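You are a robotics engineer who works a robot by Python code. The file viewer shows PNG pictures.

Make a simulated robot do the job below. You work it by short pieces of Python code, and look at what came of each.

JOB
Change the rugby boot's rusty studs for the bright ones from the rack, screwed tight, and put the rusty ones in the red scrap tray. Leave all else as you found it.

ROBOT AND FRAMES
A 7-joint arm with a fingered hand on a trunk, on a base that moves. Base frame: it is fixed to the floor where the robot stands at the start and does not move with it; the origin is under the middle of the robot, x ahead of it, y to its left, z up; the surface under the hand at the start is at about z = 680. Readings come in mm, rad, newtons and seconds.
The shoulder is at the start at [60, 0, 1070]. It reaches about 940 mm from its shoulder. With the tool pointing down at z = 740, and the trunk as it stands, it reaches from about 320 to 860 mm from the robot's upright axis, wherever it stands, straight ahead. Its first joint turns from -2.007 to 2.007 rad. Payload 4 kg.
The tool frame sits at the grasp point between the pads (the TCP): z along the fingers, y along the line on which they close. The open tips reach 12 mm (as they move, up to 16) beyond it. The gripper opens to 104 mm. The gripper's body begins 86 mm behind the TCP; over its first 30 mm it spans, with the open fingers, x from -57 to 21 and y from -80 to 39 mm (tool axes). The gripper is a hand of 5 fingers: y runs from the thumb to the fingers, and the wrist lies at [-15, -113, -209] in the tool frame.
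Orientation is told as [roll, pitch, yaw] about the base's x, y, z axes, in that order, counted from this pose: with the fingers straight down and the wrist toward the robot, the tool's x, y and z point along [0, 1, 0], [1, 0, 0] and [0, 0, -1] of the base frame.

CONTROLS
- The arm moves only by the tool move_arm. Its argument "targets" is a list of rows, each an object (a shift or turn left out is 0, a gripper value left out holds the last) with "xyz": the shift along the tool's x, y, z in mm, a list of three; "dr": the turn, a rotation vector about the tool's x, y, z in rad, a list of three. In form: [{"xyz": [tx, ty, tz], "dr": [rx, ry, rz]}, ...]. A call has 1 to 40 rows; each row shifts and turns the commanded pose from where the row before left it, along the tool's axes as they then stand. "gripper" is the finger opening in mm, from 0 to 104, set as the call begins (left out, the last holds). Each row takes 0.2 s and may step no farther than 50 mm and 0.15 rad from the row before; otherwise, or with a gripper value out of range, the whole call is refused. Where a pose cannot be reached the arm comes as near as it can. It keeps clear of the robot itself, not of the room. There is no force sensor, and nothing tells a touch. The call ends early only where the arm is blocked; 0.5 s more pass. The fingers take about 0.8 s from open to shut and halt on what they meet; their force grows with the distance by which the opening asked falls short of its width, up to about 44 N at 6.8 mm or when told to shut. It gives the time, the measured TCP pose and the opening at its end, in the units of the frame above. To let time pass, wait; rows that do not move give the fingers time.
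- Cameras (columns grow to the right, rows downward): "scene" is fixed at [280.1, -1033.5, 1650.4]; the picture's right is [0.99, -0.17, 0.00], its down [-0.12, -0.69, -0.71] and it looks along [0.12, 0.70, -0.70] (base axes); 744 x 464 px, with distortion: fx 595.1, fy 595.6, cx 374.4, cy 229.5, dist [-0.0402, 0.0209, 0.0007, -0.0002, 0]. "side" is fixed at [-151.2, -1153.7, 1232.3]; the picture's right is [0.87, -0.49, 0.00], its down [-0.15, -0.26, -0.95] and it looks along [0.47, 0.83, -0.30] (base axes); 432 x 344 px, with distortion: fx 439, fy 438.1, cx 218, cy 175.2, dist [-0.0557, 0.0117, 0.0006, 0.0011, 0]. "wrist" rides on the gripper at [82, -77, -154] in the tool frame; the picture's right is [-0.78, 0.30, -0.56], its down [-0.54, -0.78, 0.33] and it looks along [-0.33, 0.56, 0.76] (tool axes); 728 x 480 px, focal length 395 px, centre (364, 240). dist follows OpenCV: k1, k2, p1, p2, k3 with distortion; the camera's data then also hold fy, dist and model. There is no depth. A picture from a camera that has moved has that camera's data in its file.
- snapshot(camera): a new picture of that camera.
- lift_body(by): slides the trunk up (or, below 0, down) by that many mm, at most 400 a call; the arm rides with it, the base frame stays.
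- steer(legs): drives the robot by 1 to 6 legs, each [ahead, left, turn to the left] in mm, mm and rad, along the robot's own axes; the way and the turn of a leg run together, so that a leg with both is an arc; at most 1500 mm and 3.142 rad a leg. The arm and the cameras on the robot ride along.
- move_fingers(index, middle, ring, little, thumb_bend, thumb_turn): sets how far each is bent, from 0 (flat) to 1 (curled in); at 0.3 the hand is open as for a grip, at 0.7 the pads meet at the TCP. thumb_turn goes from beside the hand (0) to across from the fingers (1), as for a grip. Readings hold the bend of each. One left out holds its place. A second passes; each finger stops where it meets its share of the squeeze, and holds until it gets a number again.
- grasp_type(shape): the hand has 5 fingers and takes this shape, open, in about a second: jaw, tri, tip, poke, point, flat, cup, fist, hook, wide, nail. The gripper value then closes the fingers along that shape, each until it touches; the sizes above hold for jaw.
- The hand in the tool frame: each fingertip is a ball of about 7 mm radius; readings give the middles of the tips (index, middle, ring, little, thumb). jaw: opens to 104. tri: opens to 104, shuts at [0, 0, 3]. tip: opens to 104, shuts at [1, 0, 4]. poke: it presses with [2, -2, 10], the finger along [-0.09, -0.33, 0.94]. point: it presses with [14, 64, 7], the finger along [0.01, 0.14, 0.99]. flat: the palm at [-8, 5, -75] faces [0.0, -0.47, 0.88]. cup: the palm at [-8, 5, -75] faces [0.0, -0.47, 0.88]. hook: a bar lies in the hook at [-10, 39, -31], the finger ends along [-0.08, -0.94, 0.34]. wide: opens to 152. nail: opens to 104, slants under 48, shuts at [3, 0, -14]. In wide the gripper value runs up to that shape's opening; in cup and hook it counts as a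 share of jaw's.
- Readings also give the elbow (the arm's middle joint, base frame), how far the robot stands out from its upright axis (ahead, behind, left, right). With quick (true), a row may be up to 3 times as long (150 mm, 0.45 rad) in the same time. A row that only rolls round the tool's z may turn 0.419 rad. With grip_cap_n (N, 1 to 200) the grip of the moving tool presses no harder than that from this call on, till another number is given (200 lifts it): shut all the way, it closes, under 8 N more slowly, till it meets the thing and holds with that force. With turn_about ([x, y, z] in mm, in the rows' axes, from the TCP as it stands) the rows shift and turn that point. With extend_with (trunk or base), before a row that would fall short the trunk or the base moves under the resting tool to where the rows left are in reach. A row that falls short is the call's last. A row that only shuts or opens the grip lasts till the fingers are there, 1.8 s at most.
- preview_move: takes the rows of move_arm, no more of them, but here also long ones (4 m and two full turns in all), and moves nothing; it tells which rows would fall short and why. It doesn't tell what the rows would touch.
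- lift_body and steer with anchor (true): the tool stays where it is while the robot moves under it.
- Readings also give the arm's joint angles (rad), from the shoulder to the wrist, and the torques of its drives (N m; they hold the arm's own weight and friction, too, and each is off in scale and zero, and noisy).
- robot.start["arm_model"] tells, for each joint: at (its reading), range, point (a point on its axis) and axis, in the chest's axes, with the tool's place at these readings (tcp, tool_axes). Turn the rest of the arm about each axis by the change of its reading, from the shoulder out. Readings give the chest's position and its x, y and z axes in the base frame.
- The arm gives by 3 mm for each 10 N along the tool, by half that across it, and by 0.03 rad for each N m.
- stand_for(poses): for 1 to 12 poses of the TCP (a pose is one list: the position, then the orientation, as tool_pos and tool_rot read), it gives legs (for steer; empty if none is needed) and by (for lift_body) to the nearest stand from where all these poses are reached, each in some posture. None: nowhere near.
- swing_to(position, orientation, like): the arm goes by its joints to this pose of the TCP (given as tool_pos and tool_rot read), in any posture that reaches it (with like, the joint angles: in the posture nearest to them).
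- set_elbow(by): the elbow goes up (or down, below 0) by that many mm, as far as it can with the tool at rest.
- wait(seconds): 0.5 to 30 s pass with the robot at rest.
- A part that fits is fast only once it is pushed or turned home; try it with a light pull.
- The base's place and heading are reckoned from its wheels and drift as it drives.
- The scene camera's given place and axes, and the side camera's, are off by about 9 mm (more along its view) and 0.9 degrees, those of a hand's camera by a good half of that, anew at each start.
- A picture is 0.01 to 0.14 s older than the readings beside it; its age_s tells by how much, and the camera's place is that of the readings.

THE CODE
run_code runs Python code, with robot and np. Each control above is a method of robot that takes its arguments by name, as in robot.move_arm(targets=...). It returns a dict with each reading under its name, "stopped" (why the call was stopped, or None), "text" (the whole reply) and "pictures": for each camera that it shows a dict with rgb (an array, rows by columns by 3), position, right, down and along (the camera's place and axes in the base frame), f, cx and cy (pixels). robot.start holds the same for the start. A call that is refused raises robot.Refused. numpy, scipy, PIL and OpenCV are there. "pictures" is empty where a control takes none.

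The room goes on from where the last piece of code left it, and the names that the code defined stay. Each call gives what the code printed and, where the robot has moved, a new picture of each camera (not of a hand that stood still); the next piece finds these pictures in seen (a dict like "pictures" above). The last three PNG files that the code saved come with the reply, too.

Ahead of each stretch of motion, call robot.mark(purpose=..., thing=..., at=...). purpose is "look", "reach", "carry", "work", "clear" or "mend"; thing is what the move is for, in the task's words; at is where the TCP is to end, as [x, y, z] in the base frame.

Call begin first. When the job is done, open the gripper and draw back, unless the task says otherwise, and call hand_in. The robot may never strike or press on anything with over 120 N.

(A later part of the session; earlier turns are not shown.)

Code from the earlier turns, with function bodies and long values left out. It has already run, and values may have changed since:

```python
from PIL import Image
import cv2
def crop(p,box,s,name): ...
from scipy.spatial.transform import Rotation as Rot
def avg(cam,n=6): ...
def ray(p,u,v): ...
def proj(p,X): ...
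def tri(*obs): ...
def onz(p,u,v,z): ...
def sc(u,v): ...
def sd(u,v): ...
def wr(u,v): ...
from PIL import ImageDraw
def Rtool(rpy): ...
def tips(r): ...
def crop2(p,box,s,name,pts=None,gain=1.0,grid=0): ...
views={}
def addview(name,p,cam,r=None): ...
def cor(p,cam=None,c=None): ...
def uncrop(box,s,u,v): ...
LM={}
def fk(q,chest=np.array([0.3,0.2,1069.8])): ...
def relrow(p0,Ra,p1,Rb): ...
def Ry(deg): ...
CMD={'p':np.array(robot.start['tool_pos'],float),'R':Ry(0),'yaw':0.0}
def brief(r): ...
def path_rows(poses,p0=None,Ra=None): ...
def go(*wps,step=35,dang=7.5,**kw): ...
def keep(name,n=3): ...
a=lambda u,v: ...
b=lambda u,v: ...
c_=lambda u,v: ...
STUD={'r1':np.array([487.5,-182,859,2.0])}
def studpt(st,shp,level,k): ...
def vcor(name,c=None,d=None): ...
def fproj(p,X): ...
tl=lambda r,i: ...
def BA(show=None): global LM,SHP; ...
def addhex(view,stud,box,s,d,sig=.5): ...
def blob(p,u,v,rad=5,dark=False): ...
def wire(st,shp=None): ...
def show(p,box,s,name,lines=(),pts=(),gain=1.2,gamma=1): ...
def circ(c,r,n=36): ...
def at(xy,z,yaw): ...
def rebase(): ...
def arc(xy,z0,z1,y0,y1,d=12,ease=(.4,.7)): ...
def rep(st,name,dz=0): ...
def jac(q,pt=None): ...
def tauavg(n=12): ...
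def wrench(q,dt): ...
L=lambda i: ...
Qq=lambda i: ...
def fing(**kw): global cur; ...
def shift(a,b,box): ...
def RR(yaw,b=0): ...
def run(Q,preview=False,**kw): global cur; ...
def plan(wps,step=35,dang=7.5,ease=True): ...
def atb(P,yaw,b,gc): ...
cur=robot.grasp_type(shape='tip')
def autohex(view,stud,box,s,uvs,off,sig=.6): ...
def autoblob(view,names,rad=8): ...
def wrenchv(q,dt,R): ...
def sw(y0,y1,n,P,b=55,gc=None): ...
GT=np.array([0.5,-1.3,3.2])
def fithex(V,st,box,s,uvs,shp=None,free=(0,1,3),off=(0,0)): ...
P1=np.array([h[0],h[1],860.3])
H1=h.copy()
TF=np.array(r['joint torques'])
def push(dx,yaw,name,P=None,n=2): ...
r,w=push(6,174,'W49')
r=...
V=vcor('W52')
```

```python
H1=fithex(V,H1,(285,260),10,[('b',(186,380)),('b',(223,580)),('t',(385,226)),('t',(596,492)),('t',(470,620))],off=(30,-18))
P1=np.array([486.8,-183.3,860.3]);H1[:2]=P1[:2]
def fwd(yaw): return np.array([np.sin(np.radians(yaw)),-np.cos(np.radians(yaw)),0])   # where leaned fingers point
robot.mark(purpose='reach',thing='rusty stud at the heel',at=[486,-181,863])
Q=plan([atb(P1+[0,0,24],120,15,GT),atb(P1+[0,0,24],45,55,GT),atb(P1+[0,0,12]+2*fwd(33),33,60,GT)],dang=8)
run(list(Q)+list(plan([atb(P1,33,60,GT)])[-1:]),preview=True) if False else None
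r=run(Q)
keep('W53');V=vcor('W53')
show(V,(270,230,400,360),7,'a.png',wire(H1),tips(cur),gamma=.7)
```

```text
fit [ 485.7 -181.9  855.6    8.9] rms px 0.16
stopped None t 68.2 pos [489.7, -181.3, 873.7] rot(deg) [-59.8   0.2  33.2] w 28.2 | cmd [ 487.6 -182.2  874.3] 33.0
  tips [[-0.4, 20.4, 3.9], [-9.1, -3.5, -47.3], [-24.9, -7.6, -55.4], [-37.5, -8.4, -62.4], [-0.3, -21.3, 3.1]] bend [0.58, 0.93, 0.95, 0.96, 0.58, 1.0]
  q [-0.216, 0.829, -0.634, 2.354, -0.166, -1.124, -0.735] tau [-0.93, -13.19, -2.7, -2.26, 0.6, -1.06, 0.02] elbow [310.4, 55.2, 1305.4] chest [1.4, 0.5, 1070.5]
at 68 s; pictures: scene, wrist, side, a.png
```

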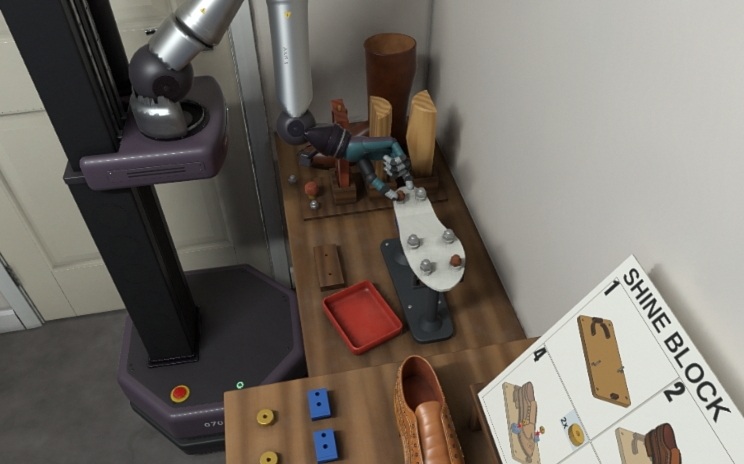

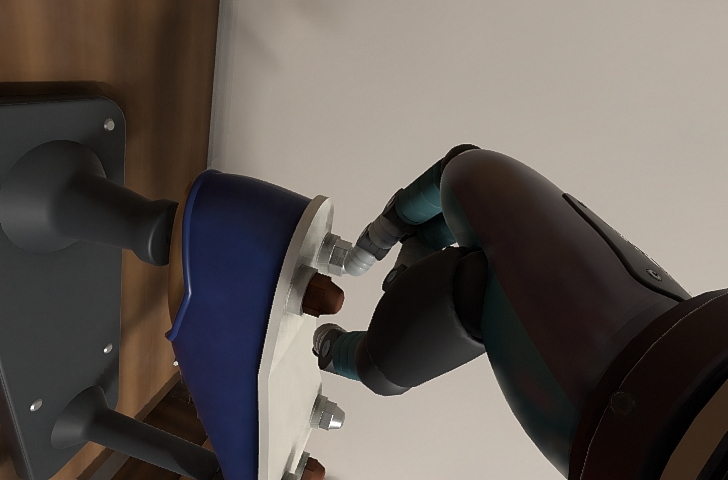

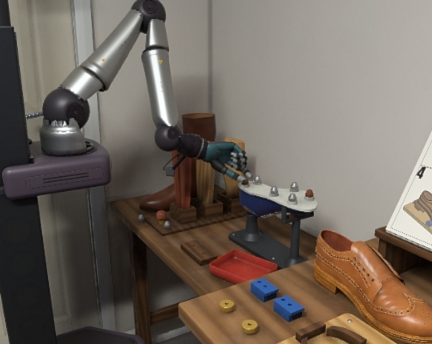

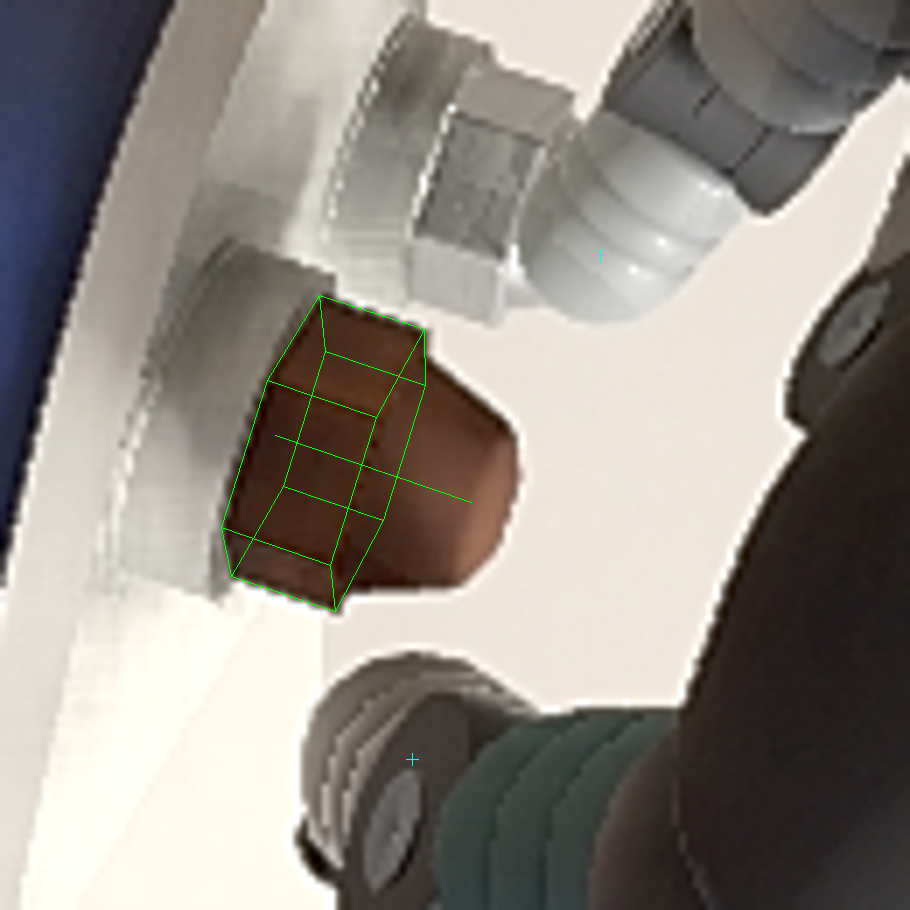

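```python
rebase()
r=go(atb(P1+2*fwd(33),33,60,GT),step=6);TF=np.array(r['joint torques']);rep(H1,'W54')
robot.mark(purpose='work',thing='unscrew the rusty stud at the heel',at=[486,-186,863])
r=run([atb(P1+2*fwd(33),33,60,GT)],gripper=0)
def lean(P,yaw,ahead,side,b=60): return atb(P+ahead*fwd(yaw),yaw,b,GT+[0,side,0])
r=run([lean(P1,33+7*i,2-0.6*i,1.3*i) for i in range(1,6)]);rep(H1,'W55')
print(wrenchv(r['joint angles'],np.array(r['joint torques'])-TF,CMD['R']))
```

```text
stopped None t 69.2 pos [488.0, -181.5, 862.0] rot(deg) [-60.    0.   33.2] w 28.2 | cmd [ 487.6 -182.2  862.3] 33.0
  tips [[-0.4, 20.4, 3.9], [-9.1, -3.5, -47.3], [-24.9, -7.6, -55.4], [-37.5, -8.4, -62.4], [-0.3, -21.3, 3.1]] bend [0.58, 0.93, 0.95, 0.96, 0.58, 1.0]
  q [-0.202, 0.876, -0.616, 2.346, -0.148, -1.162, -0.733] tau [-0.21, -13.41, -2.77, -1.58, 0.44, -1.2, 0.08] elbow [324.6, 55.1, 1291.0] chest [1.5, 0.5, 1070.5]
stud in tool [ 5.2 -2.   4. ]
stopped None t 70.9 pos [487.0, -183.6, 861.7] rot(deg) [-60.   -0.1  33.2] w 15.5 | cmd [ 487.6 -182.2  862.3] 33.0
  tips [[0.0, 14.3, 2.1], [-8.5, -2.9, -55.2], [-24.0, -7.2, -62.5], [-36.1, -7.9, -68.0], [-0.8, -10.9, 0.8]] bend [0.65, 0.98, 1.0, 1.0, 0.64, 1.0]
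  q [-0.197, 0.878, -0.618, 2.346, -0.155, -1.168, -0.731] tau [-1.85, -14.23, -1.69, -2.07, -0.17, -1.51, 0.14] elbow [325.0, 50.5, 1291.4] chest [1.3, 0.0, 1070.5]
stopped None t 73.1 pos [482.8, -189.9, 861.1] rot(deg) [-60.2   0.2  67.5] w 18.2 | cmd [ 481.6 -186.8  862.3] 68.0
  tips [[0.5, 20.4, 4.1], [-8.1, -1.4, -57.4], [-24.9, -3.3, -66.1], [-36.9, -4.8, -69.6], [1.9, -6.2, -0.7]] bend [0.6, 1.0, 1.0, 1.0, 0.65, 1.0]
  q [0.091, 1.019, -0.798, 2.168, -0.955, -1.625, -0.752] tau [-2.38, -13.8, -0.92, -0.26, -1.17, -1.67, 0.27] elbow [358.6, -26.6, 1252.9] chest [1.6, -0.5, 1071.8]
stud in tool [4.2 7.6 3.8]
(array([ 2.66, -6.  ,  0.22, -0.03]), array([1.32, 0.64, 1.12, 0.12]))
at 73 s; pictures: scene, wrist, side, b.png, c.png
```

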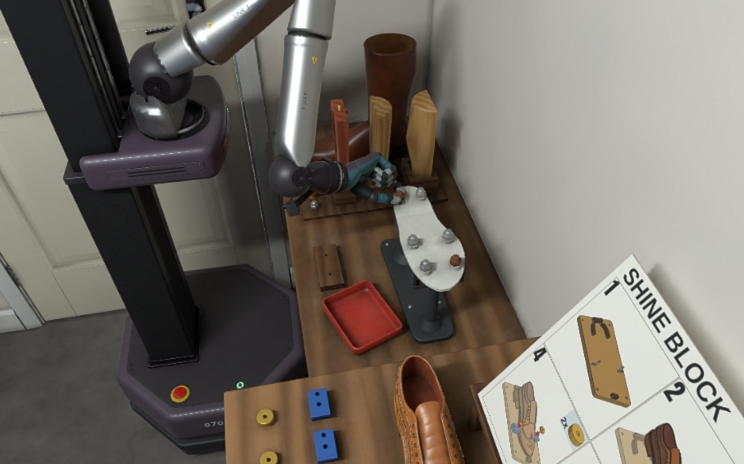

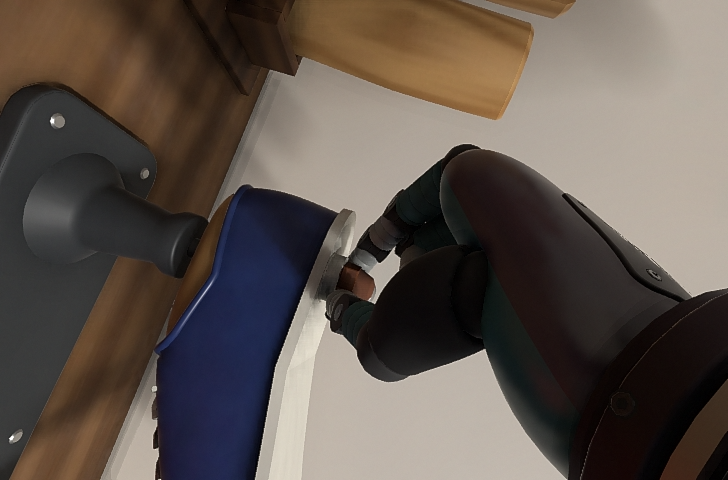

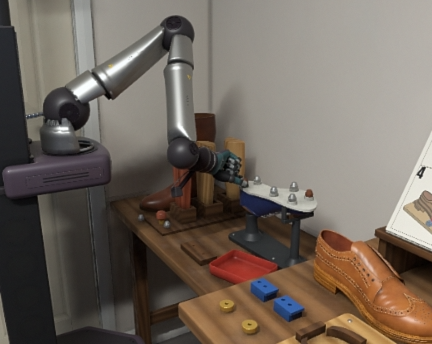

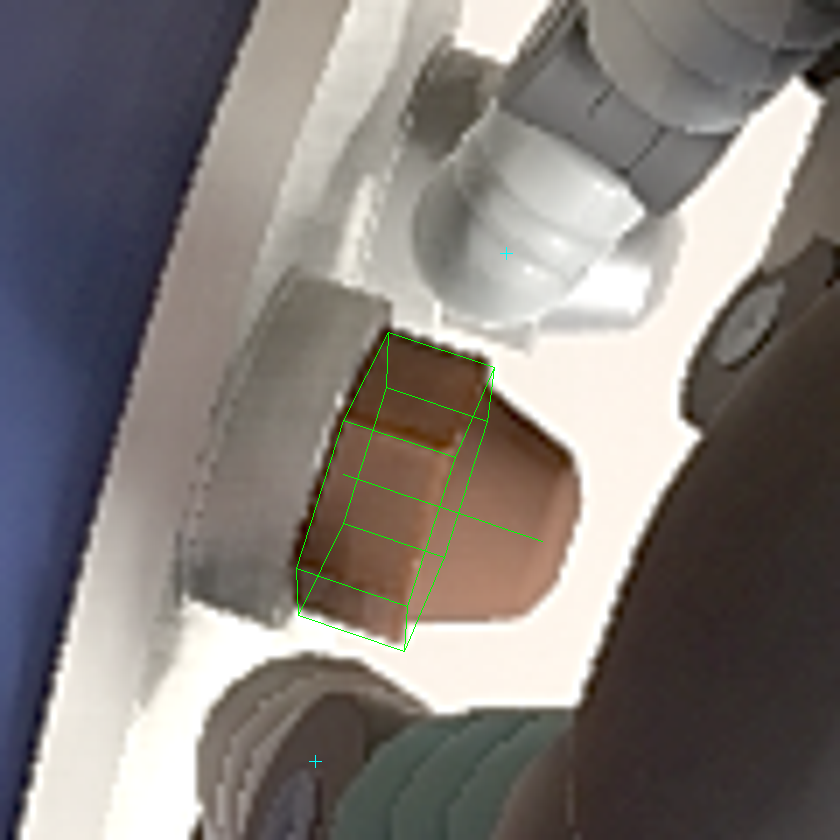

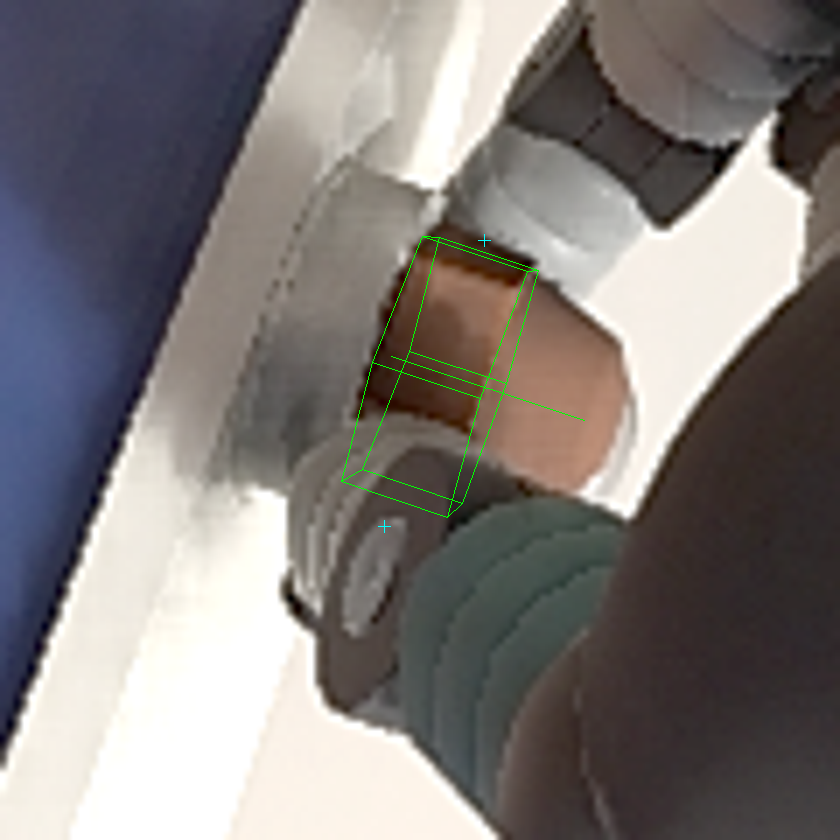

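```python
r=run([lean(P1,68+7*i,-1,7.5) for i in range(1,7)]);rep(H1+[0,0,0,55],'W56')
print(wrenchv(r['joint angles'],np.array(r['joint torques'])-TF,CMD['R']))
```

```text
stopped None t 74.8 pos [486.2, -190.6, 860.4] rot(deg) [-60.   -0.2 109.9] w 18.2 | cmd [ 485.6 -190.3  862.3] 110.0
  tips [[0.1, 18.8, 2.8], [-8.1, -1.4, -57.4], [-24.9, -3.3, -66.1], [-36.9, -4.8, -69.6], [0.3, -6.1, -0.1]] bend [0.6, 1.0, 1.0, 1.0, 0.65, 1.0]
  q [0.415, 1.066, -0.63, 1.651, -1.709, -1.787, -0.845] tau [0.59, -17.46, -3.47, -2.19, -0.69, -1.43, 0.1] elbow [337.3, -122.7, 1238.7] chest [2.7, -0.6, 1070.4]
stud in tool [2.7 6.6 5.1]
(array([ 4.66,  1.47, -3.48, -0.21]), array([0.87, 0.78, 0.91, 0.12]))
at 75 s; pictures: scene, wrist, side, a.png
```

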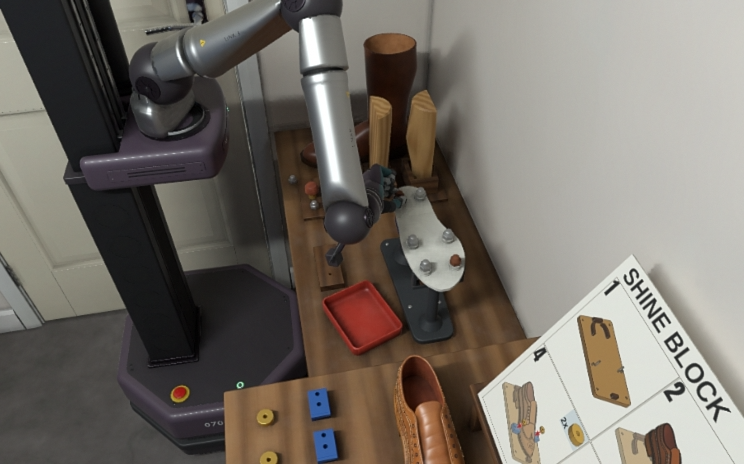

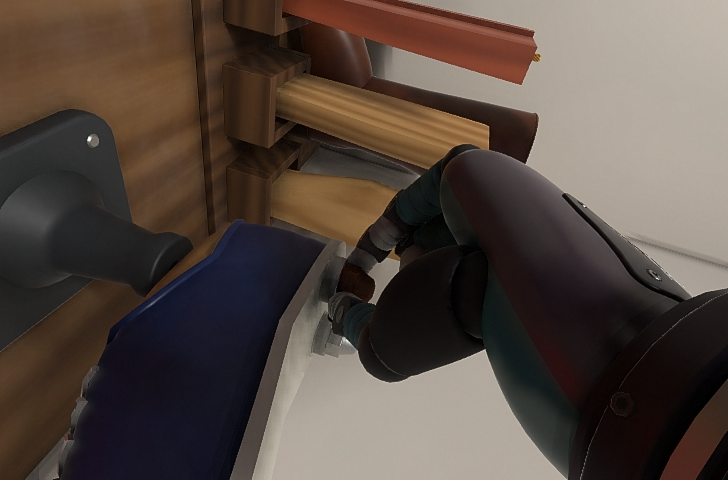

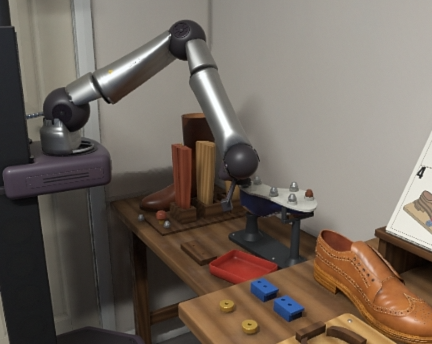

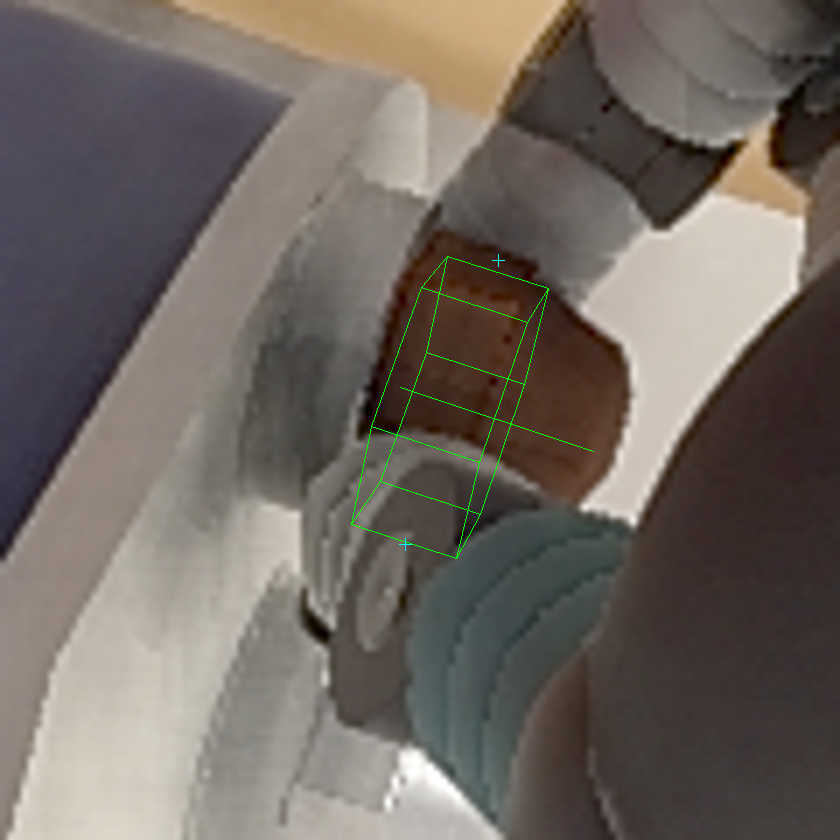

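```python
def intool(name,u,v,axis=0,val=0.):
    p=cor(views[name]);o,d=ray(p,u,v);tp,tR=views[name]['tp'],views[name]['tR'];o=(o-tp)@tR;d=d@tR
    return (o+d*(val-o[axis])/d[axis]).round(1)
for nm,uv,x in [('W48 DIP pin',(527,92),7.5),('W48 ball',(455,325),0)]: print(nm,intool('W48',*uncrop((285,230),7,*uv),0,x),views['W48']['r']['fingertips'][0])
for nm,uv,x in [('W46 DIP pin',(575,5),7.5),('W46 ball',(515,210),0),('thumb pin',(342,698),8.5)]: print(nm,intool('W46',*uncrop((270,230),6,*uv),0,x),views['W46']['r']['fingertips'][0])
for nm,uv,x in [('W11 DIP pin',(398,98),15.5)]: print(nm,intool('W11',*uncrop((285,230),7,*uv),0,x),views['W11']['r']['fingertips'][0])
crop2(views['W53'],(300,385,360,445),14,'a.png',None,1.0)
V=vcor('W53');print(fproj(V,LM['m1']))
crop2(views['W56'],(300,130,470,330),5,'b.png',None,1.8)
```

```text
W48 DIP pin [  7.5  23.3 -10.9] [-0.1, 13.1, 3.7]
W48 ball [ 0.  12.5  3.1] [-0.1, 13.1, 3.7]
W46 DIP pin [  7.5  30.4 -10. ] [0.0, 20.7, 3.5]
W46 ball [ 0.  18.4  3.1] [0.0, 20.7, 3.5]
thumb pin [  8.5 -34.1 -18.5] [0.0, 20.7, 3.5]
W11 DIP pin [15.5 19.4 -3. ] [7.7, 8.1, 3.7]
[295.99841985 497.80964437]
at 75 s; pictures: a.png, b.png
```

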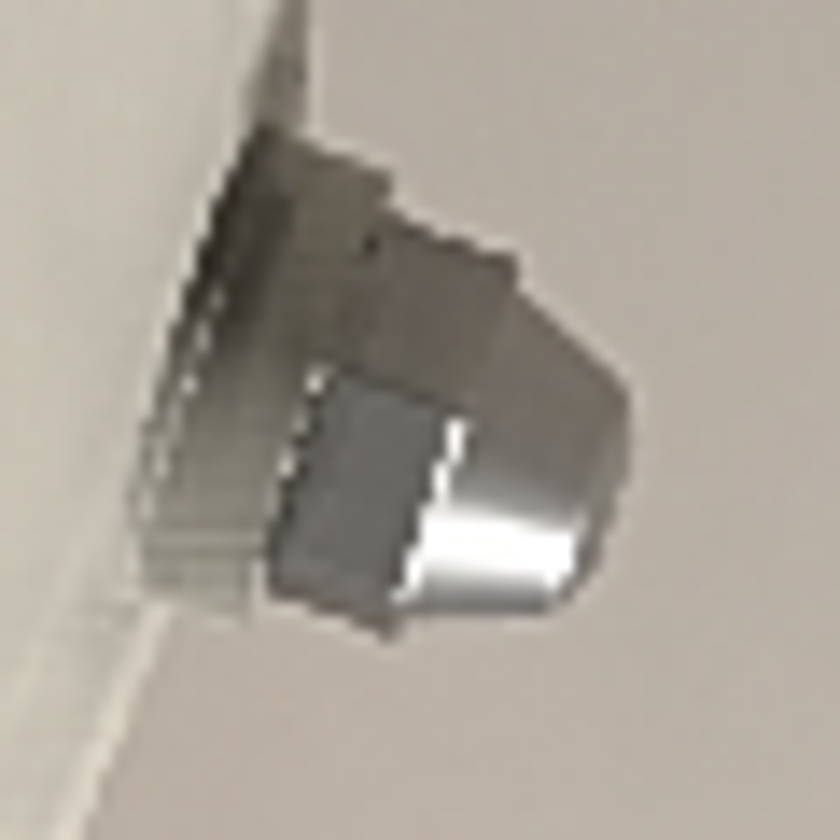

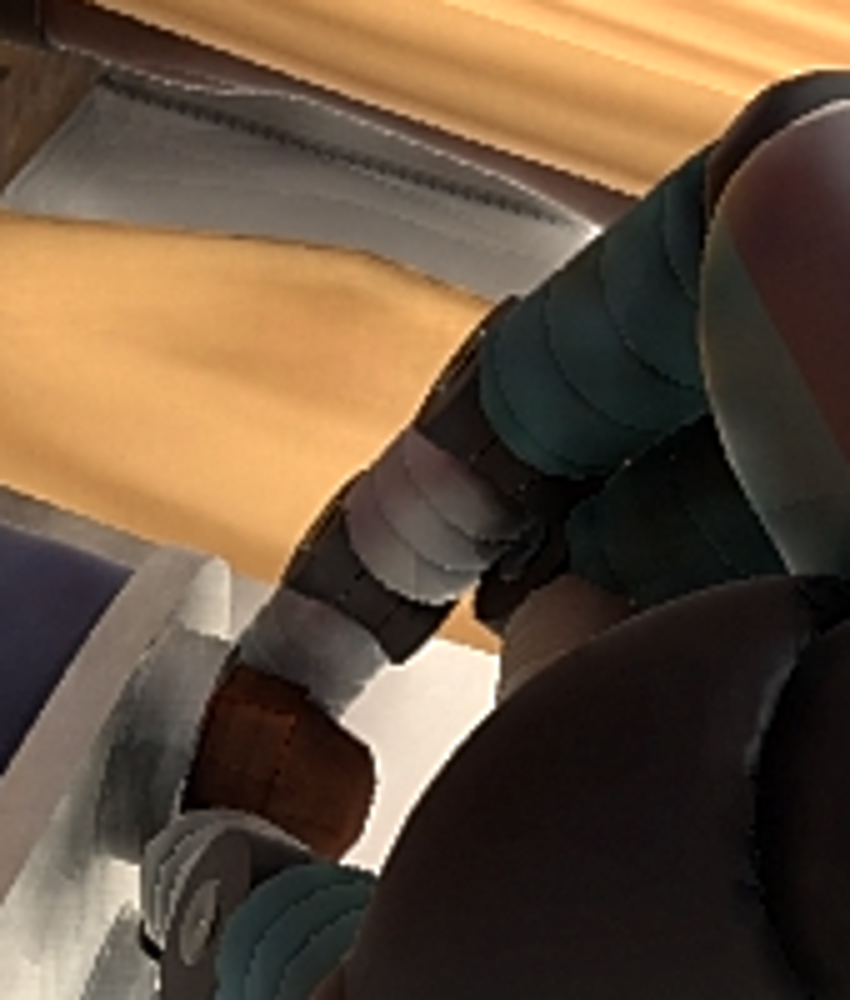

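```python
def roll(P0,P1_,y0,y1,d=18,gc=None,ease=(.45,.8)):
    gc=GT if gc is None else gc
    n=int(np.ceil(abs(y1-y0)/d+2*sum(1-e for e in ease)));w=np.ones(n)
    if n>2*len(ease):
        for i,e in enumerate(ease): w[i]=w[-1-i]=e
    u=np.cumsum(w)/w.sum()
    return [atb(np.array(P0)+(np.array(P1_)-P0)*t,y0+(y1-y0)*t,0,gc) for t in u]
robot.mark(purpose='work',thing='wind back for the next turn of the heel stud',at=[487,-184,864])
up=np.array([0,0,20.])
Q=[(*CMD['p'],110,60)]+list(plan([atb(P1+[0,-3,12],106,56,GT),atb(P1+up,70,0,GT)],step=12,dang=8))
Q+=roll(P1+up,P1+up,70,-83,20,ease=(.7,))
Q+=[atb(P1+[0,0,12],-83,0,GT)]
r=run(Q,gripper=28)
keep('W57');V=vcor('W57');H1[3]=67
show(V,(285,250,385,350),9,'a.png',wire(H1),tips(cur),gamma=.7)
```

```text
stopped None t 80.8 pos [484.4, -182.2, 874.5] rot(deg) [  0.2  -0.1 -83.1] w 28.9 | cmd [ 486.5 -184.7  875.5] -83.0
  tips [[-0.3, 21.8, 3.5], [-8.5, -3.6, -46.3], [-24.3, -7.1, -55.5], [-35.7, -8.8, -62.5], [0.3, -22.0, 2.3]] bend [0.58, 0.93, 0.95, 0.96, 0.59, 1.0]
  q [-0.239, 0.637, -0.524, 1.922, -0.641, 0.539, 1.824] tau [-0.75, -14.0, -2.74, -5.16, -0.37, 0.07, 0.03] elbow [261.4, 46.3, 1349.8] chest [1.7, 0.6, 1069.0]
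at 81 s; pictures: scene, wrist, side, a.png
```

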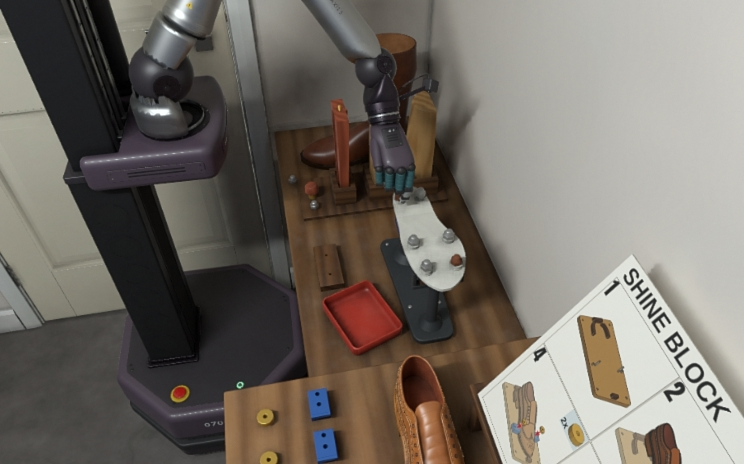

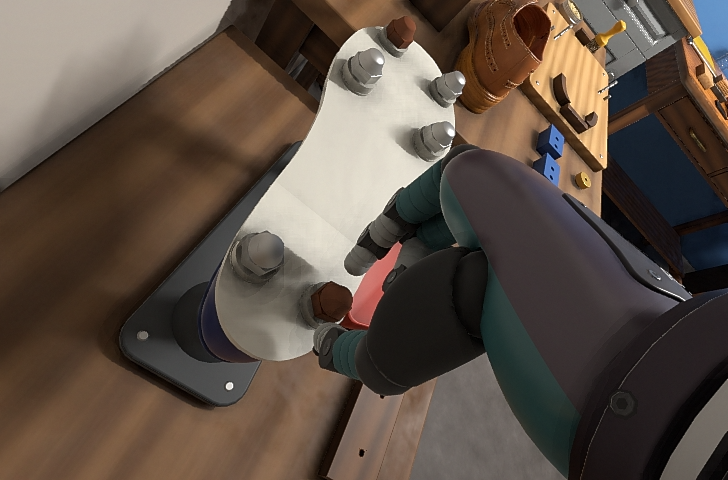

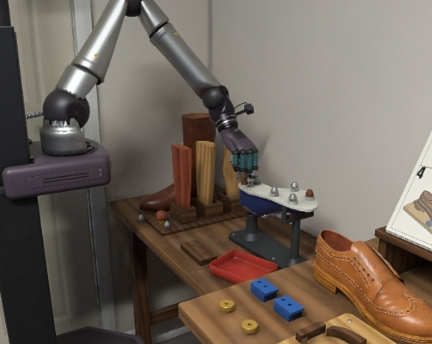

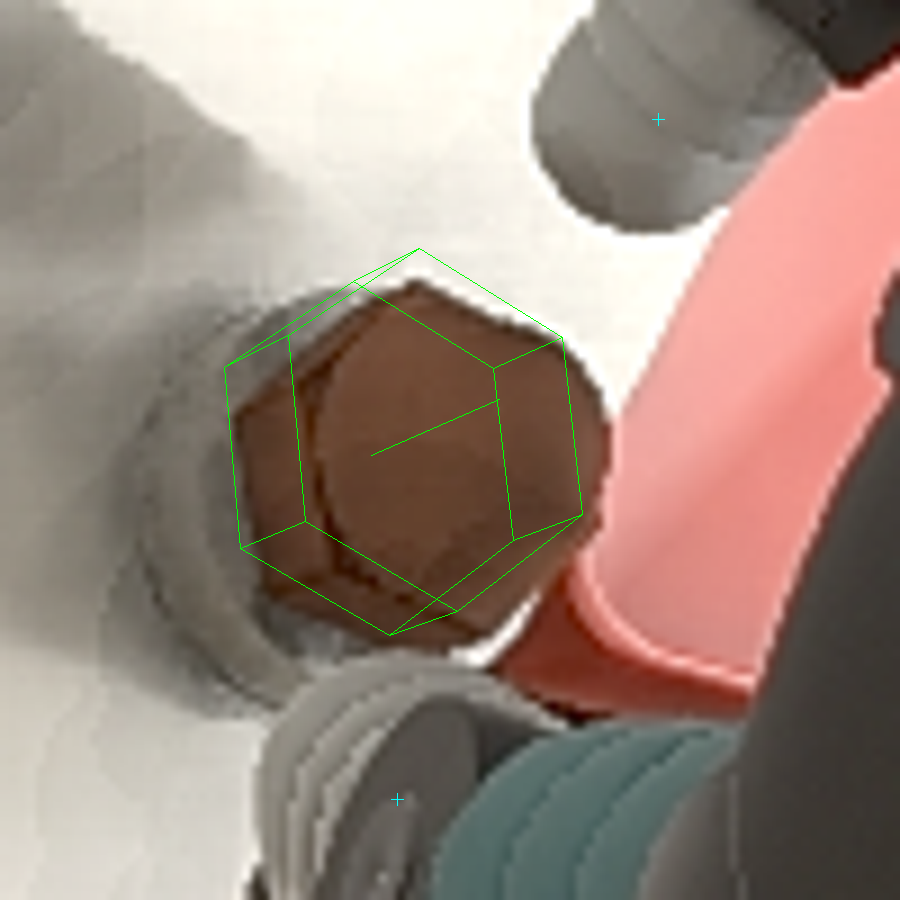

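```python
from scipy.ndimage import gaussian_filter,map_coordinates
from scipy.optimize import minimize
def model_edges(V,st,bright=False,tilt=(0,0)):
    Rr,Hh=10.35,7.8;rt,ht=(5.3,16.3) if bright else (5.3,14.6)
    Rm=Rot.from_rotvec([tilt[0],tilt[1],0]).as_matrix();o=np.array(st[:3],float);cam=(V['position']-o)@Rm
    an=np.radians(st[3]+60*np.arange(7));B=np.c_[Rr*np.cos(an),Rr*np.sin(an),0*an];Tp=B+[0,0,Hh]
    nr=np.c_[np.cos(an+np.pi/6),np.sin(an+np.pi/6),0*an];fr=[(cam-B[k])@nr[k]>0 for k in range(6)]
    t=np.linspace(0,2*np.pi,37);C0=np.c_[8.8*np.cos(t),8.8*np.sin(t),0*t+Hh];C1=np.c_[rt*np.cos(t),rt*np.sin(t),0*t+ht]
    pj=lambda X:fproj(V,X@Rm.T+o)
    hull=cv2.convexHull(np.r_[pj(C0),pj(C1)].astype(np.float32))
    E=[]
    def seg(A,B_,n,test=False,w=1):
        for s in (np.arange(n)+.5)/n:
            p=pj(A+(B_-A)*s);d=pj(B_)-pj(A)
            if np.linalg.norm(d)<1e-6 or (test and cv2.pointPolygonTest(hull,(float(p[0]),float(p[1])),True)>0.3): continue
            E.append((*p,*(np.array([-d[1],d[0]])/np.linalg.norm(d)),w*np.linalg.norm(d)/n))
    for k in range(6):
        if fr[k]: seg(B[k],B[k+1],6);seg(Tp[k],Tp[k+1],6,w=.4)
        else: seg(Tp[k],Tp[k+1],6,True)
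        if fr[k] or fr[k-1]: seg(B[k],Tp[k],3,w=1 if fr[k]!=fr[k-1] else .6)
    for k in range(0,36,2): seg(C1[k],C1[k+2],1,w=.6)
    return np.array(E)
def edgefit(V,st,bright=False,rng=4,arng=30,mask=None,freez=False,name=None,tilt=(0,0)):
    I=np.log(V['rgb'].astype(float)+25);I=np.stack([gaussian_filter(I[...,c],.7) for c in range(3)],-1)
    gy,gx=np.gradient(I,axis=(0,1))
    def score(E,du=np.zeros((1,2))):
        u=E[None,:,0]+du[:,0,None];v=E[None,:,1]+du[:,1,None];s=0
        for c in range(3): s=s+(map_coordinates(gx[...,c],[v,u],order=1)*E[:,2]+map_coordinates(gy[...,c],[v,u],order=1)*E[:,3])**2
        return (np.tanh(np.sqrt(s)/.25)*E[:,4]).sum(1)/E[:,4].sum()
    st=np.array(st,float);c0=fproj(V,st[:3]+[0,0,4]);Jm=np.stack([fproj(V,st[:3]+[1,0,4])-c0,fproj(V,st[:3]+[0,1,4])-c0,fproj(V,st[:3]+[0,0,5])-c0],1)
    dirs=np.eye(3)[:2]
    if freez: # move in the plane across the view
        a=V['position']-st[:3];h=np.cross([0,0,1],a);dirs=np.array([h/np.linalg.norm(h),[0,0,1.]])
    g=np.arange(-rng,rng+.01,.4);G=np.array([(a,b) for a in g for b in g]);best=(-1,)
    for da in np.arange(-arng,arng+.1,3):
        s=score(model_edges(V,st+[0,0,0,da],bright,tilt),G@dirs@Jm.T);i=s.argmax()
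        if s[i]>best[0]: best=(s[i],*G[i],da)
    mk=lambda x:st+np.r_[x[:2]@dirs,x[2]*5]
    x0=np.array([best[1],best[2],best[3]/5])
    o=minimize(lambda x:-score(model_edges(V,mk(x),bright,tilt))[0],x0,method='Nelder-Mead',options=dict(xatol=.02,fatol=1e-4,initial_simplex=np.r_[[x0],x0+.3*np.eye(3)]))
    t=mk(o.x);print('edgefit',t.round(1),'score',round(-o.fun,2))
    if name:
        c=fproj(V,t[:3]+[0,0,6]);box=(int(c[0])-45,int(c[1])-45,int(c[0])+45,int(c[1])+45)
        show(V,box,6,name,gamma=.7);im=Image.open(name);d=ImageDraw.Draw(im)
        for e in model_edges(V,t,bright,tilt): x,y=(e[:2]+.5-box[:2])*6;d.ellipse([x-1.5,y-1.5,x+1.5,y+1.5],fill=(0,255,0))
        im.save(name)
    return t
h=edgefit(V,H1,name='a.png')
for nm in ['W52','W10','W2']: edgefit(vcor(nm),STUD['r1'],name='b.png')
```

```text
edgefit [ 485.4 -182.6  855.6   72.1] score 0.7
edgefit [ 486.  -182.2  855.6    7.6] score 0.65
edgefit [ 486.9 -183.4  855.6    3.7] score 0.73
edgefit [ 4.868e+02 -1.832e+02  8.556e+02 -8.000e-01] score 0.76
at 81 s; pictures: a.png, b.png
```

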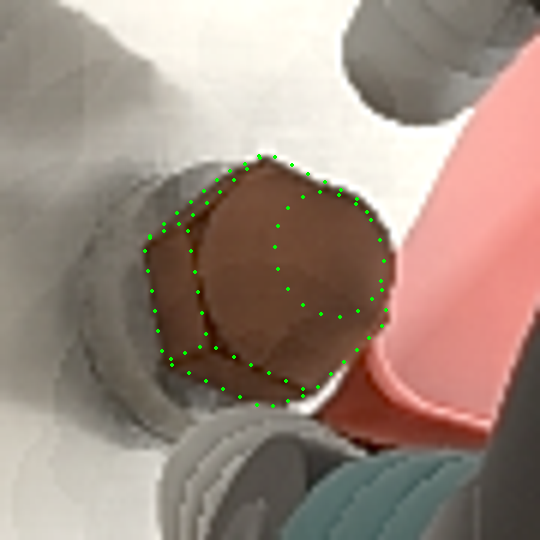

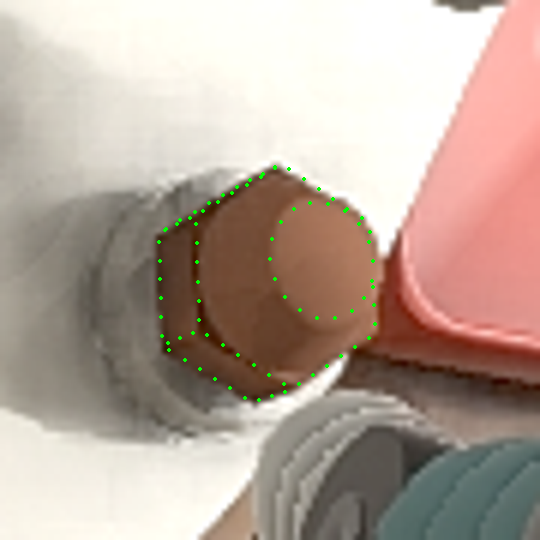

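```python
P1=np.array([486.4,-183.1,860.5]);GT=np.array([0.2,-1.3,3.2])
robot.mark(purpose='work',thing='unscrew the rusty stud at the heel',at=[486,-183,865])
r=run([atb(P1+[0,0,5],-80,0,GT),atb(P1,-78,0,GT)])
r=run([atb(P1,-78,0,GT)],gripper=0)
keep('W58');edgefit(vcor('W58'),[*P1[:2],855.9,72],arng=9,name='a.png')
r=run(roll(P1,P1+[0,0,.5],-78,42,14))
keep('W59');h=edgefit(vcor('W59'),[*P1[:2],856.3,72+120],name='b.png')
```

```text
stopped None t 81.6 pos [485.3, -184.3, 862.3] rot(deg) [  0.    0.  -78.1] w 28.9 | cmd [ 486.5 -184.4  863.7] -78.0
  tips [[-0.3, 21.8, 3.5], [-8.5, -3.6, -46.3], [-24.3, -7.1, -55.5], [-35.7, -8.8, -62.5], [0.3, -22.0, 2.3]] bend [0.58, 0.93, 0.95, 0.96, 0.59, 1.0]
  q [-0.241, 0.661, -0.538, 1.948, -0.689, 0.445, 1.81] tau [-0.89, -14.04, -3.03, -4.62, -0.38, 0.09, -0.01] elbow [267.5, 50.9, 1347.1] chest [1.7, 0.6, 1069.0]
stopped None t 83.1 pos [486.2, -184.4, 864.0] rot(deg) [  0.1  -0.1 -78. ] w 12.7 | cmd [ 486.5 -184.4  863.7] -78.0
  tips [[1.9, 12.7, 3.9], [-8.0, -4.0, -50.1], [-24.9, -6.7, -58.6], [-36.9, -8.0, -63.8], [0.1, -14.5, 2.8]] bend [0.65, 0.95, 0.97, 0.98, 0.65, 1.0]
  q [-0.243, 0.66, -0.539, 1.95, -0.691, 0.445, 1.81] tau [-0.69, -13.46, -2.56, -4.41, -0.27, -0.07, 0.05] elbow [268.6, 50.3, 1345.4] chest [1.5, 0.6, 1069.0]
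edgefit [ 485.2 -183.3  855.9   70.7] score 0.55
stopped None t 85.9 pos [486.8, -185.2, 865.2] rot(deg) [-0.3 -0.2 42.1] w 9.2 | cmd [ 487.5 -182.4  864.2] 42.0
  tips [[1.5, 10.2, 4.6], [-7.5, -2.5, -54.8], [-24.7, -6.3, -62.9], [-36.8, -6.0, -67.9], [1.8, -14.3, 2.9]] bend [0.67, 0.98, 1.0, 1.0, 0.65, 1.0]
  q [0.129, 0.808, -0.712, 1.772, -1.775, -1.171, 0.848] tau [-1.52, -14.98, -1.69, -3.05, -0.25, -1.12, 0.03] elbow [314.3, -32.4, 1312.6] chest [1.5, -0.1, 1069.1]
edgefit [ 487.4 -183.3  856.3  188.4] score 0.53
at 86 s; pictures: scene, wrist, side, a.png, b.png
```

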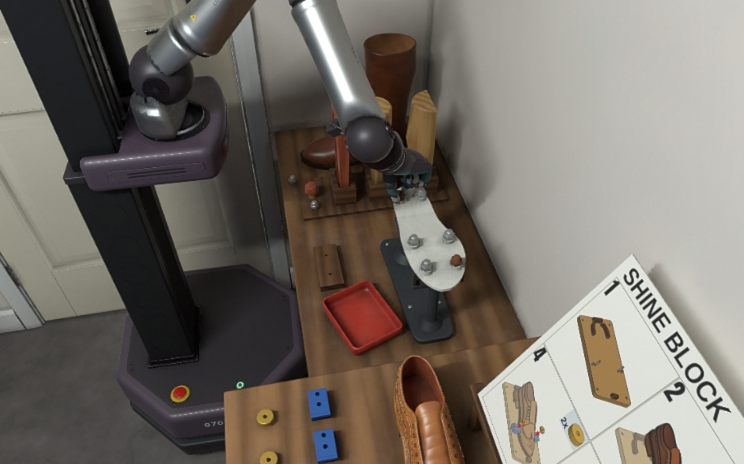

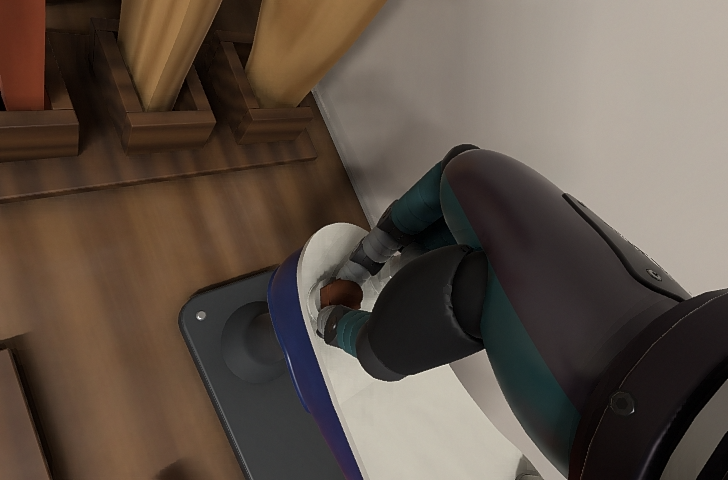

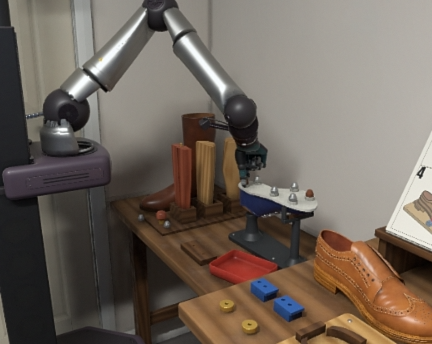

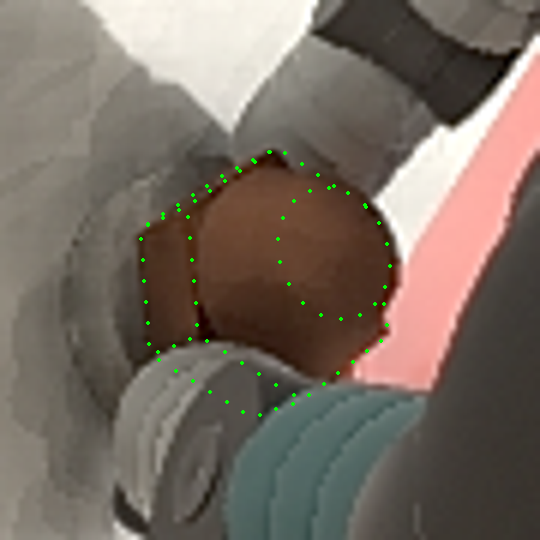

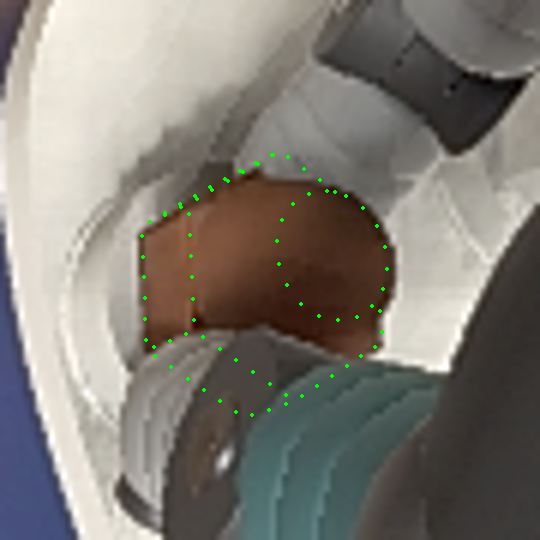

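```python
r=run(roll(P1+[0,0,.3],P1+[0,0,.6],42,152,14))
keep('W60');V=vcor('W60');h=edgefit(V,[*P1[:2],855.6,72+230],name='a.png')
show(V,(295,255,385,345),9,'b.png',circ(h[:3],12.2)+circ(h[:3]-[0,0,6.5],12.4)+wire(h),gamma=.8)
V=vcor('W47');h0=edgefit(V,[*P1[:2],855.6,9])
show(V,(295,255,385,345),9,'c.png',circ(h0[:3],12.2)+circ(h0[:3]-[0,0,6.5],12.4)+wire(h0),gamma=.8)
```

```text
stopped None t 88.5 pos [487.5, -183.0, 863.5] rot(deg) [ -0.3  -0.5 151.9] w 10.7 | cmd [ 485.3 -182.3  864.3] 152.0
  tips [[0.7, 13.2, 2.6], [-7.4, -3.5, -58.6], [-25.0, -3.8, -64.7], [-36.9, -5.2, -70.1], [2.3, -11.2, 2.8]] bend [0.66, 1.0, 1.0, 1.0, 0.65, 1.0]
  q [0.065, 1.054, -0.623, 1.201, -2.667, -1.705, -0.218] tau [-0.05, -18.69, -3.96, -1.62, -1.2, -2.92, 0.2] elbow [365.4, -20.9, 1244.1] chest [2.6, -0.7, 1070.4]
edgefit [ 484.7 -183.7  855.6  296.2] score 0.52
edgefit [ 487.3 -182.3  855.6    4.9] score 0.61
at 89 s; pictures: scene, wrist, side, a.png, b.png, c.png
```

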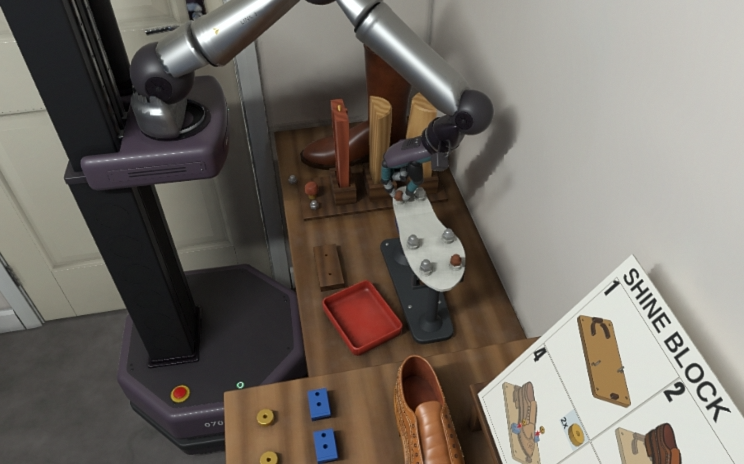

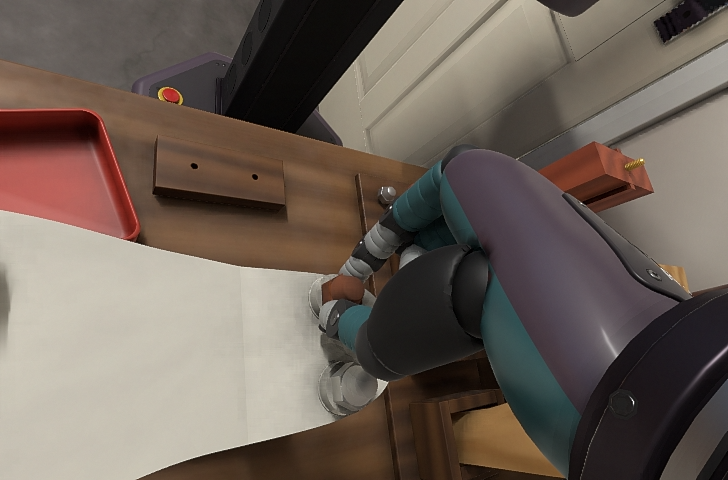

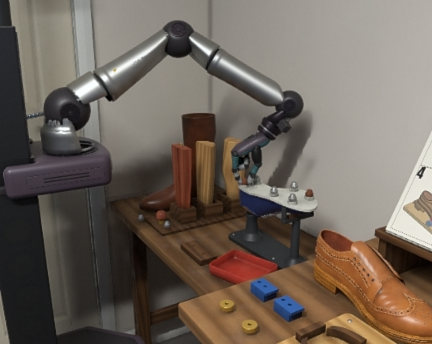

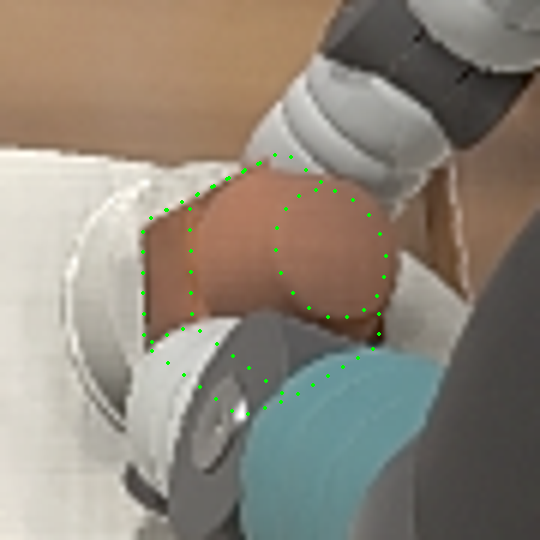

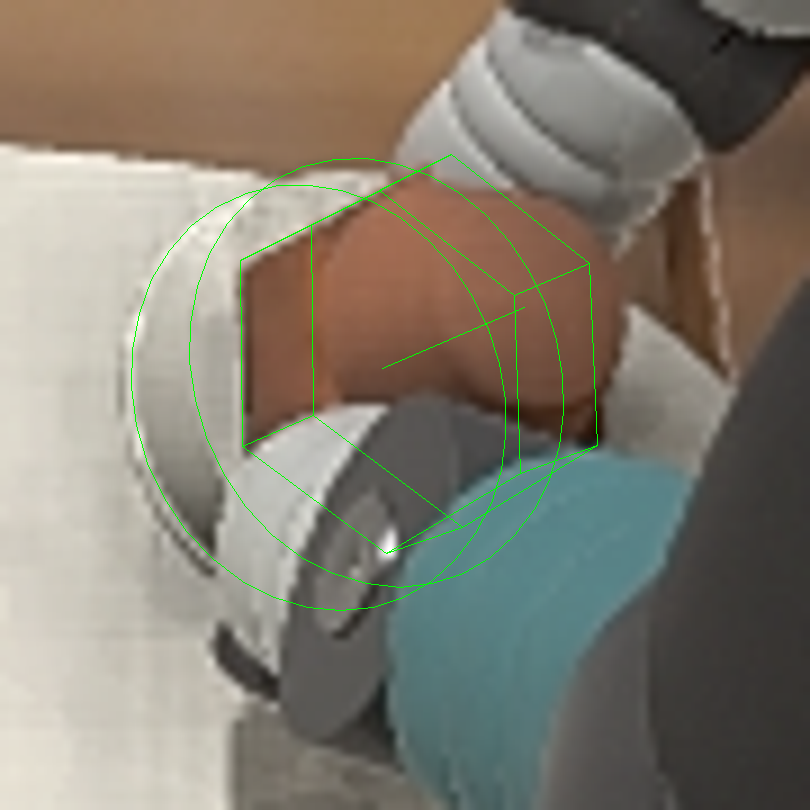

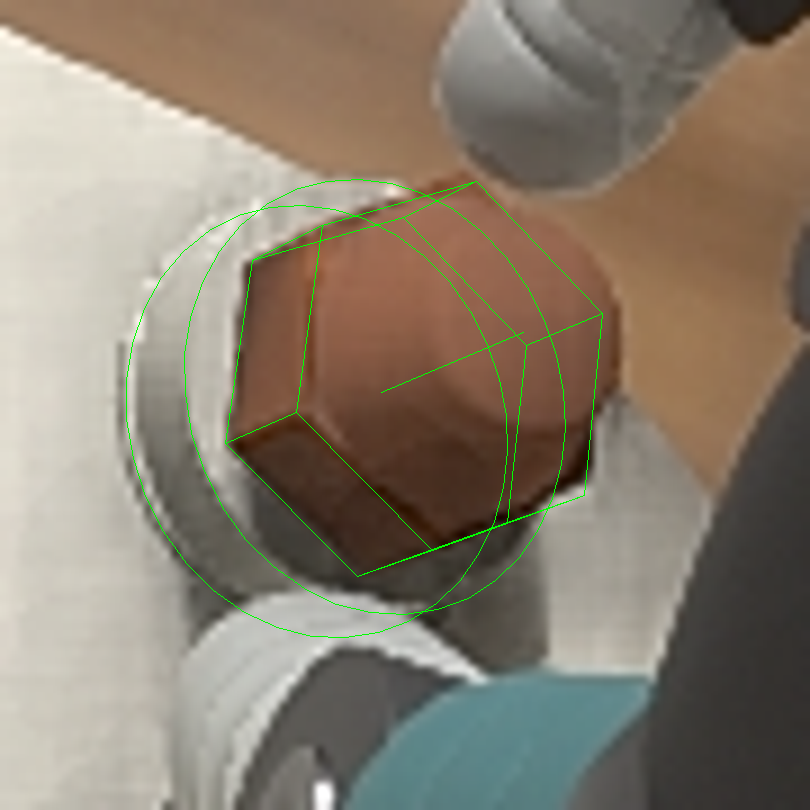

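```python
def bosspic(name,st,fn='a.png',bright=False,**kw):
    keep(name);V=vcor(name);h=edgefit(V,st,bright,**kw);c=fproj(V,h[:3]).astype(int)
    show(V,(c[0]-45,c[1]-45,c[0]+45,c[1]+45),7,fn,circ(h[:3],12.2)+circ(h[:3]-[0,0,6.5],12.4),gamma=.8);return h
r=run([atb(P1+[0,0,2.1],152,0,GT),atb(P1+[0,0,3.6],152,0,GT)])
h=bosspic('W61',[*P1[:2],855.6,296],arng=9)
S4=seen['scene']
```

```text
stopped None t 89.3 pos [487.3, -183.0, 863.7] rot(deg) [-1.000e-01  0.000e+00  1.521e+02] w 10.6 | cmd [ 485.3 -182.3  867.3] 152.0
  tips [[0.7, 13.2, 2.6], [-7.4, -3.5, -58.6], [-25.0, -3.8, -64.7], [-36.9, -5.2, -70.1], [1.3, -10.6, 2.7]] bend [0.66, 1.0, 1.0, 1.0, 0.65, 1.0]
  q [0.058, 1.049, -0.627, 1.211, -2.669, -1.695, -0.22] tau [0.47, -20.91, -4.19, -2.22, -1.4, -3.68, 0.21] elbow [357.8, -18.2, 1247.3] chest [2.9, -1.1, 1070.3]
edgefit [ 484.6 -182.5  855.6  296.2] score 0.53
at 89 s; pictures: scene, wrist, side, a.png
```

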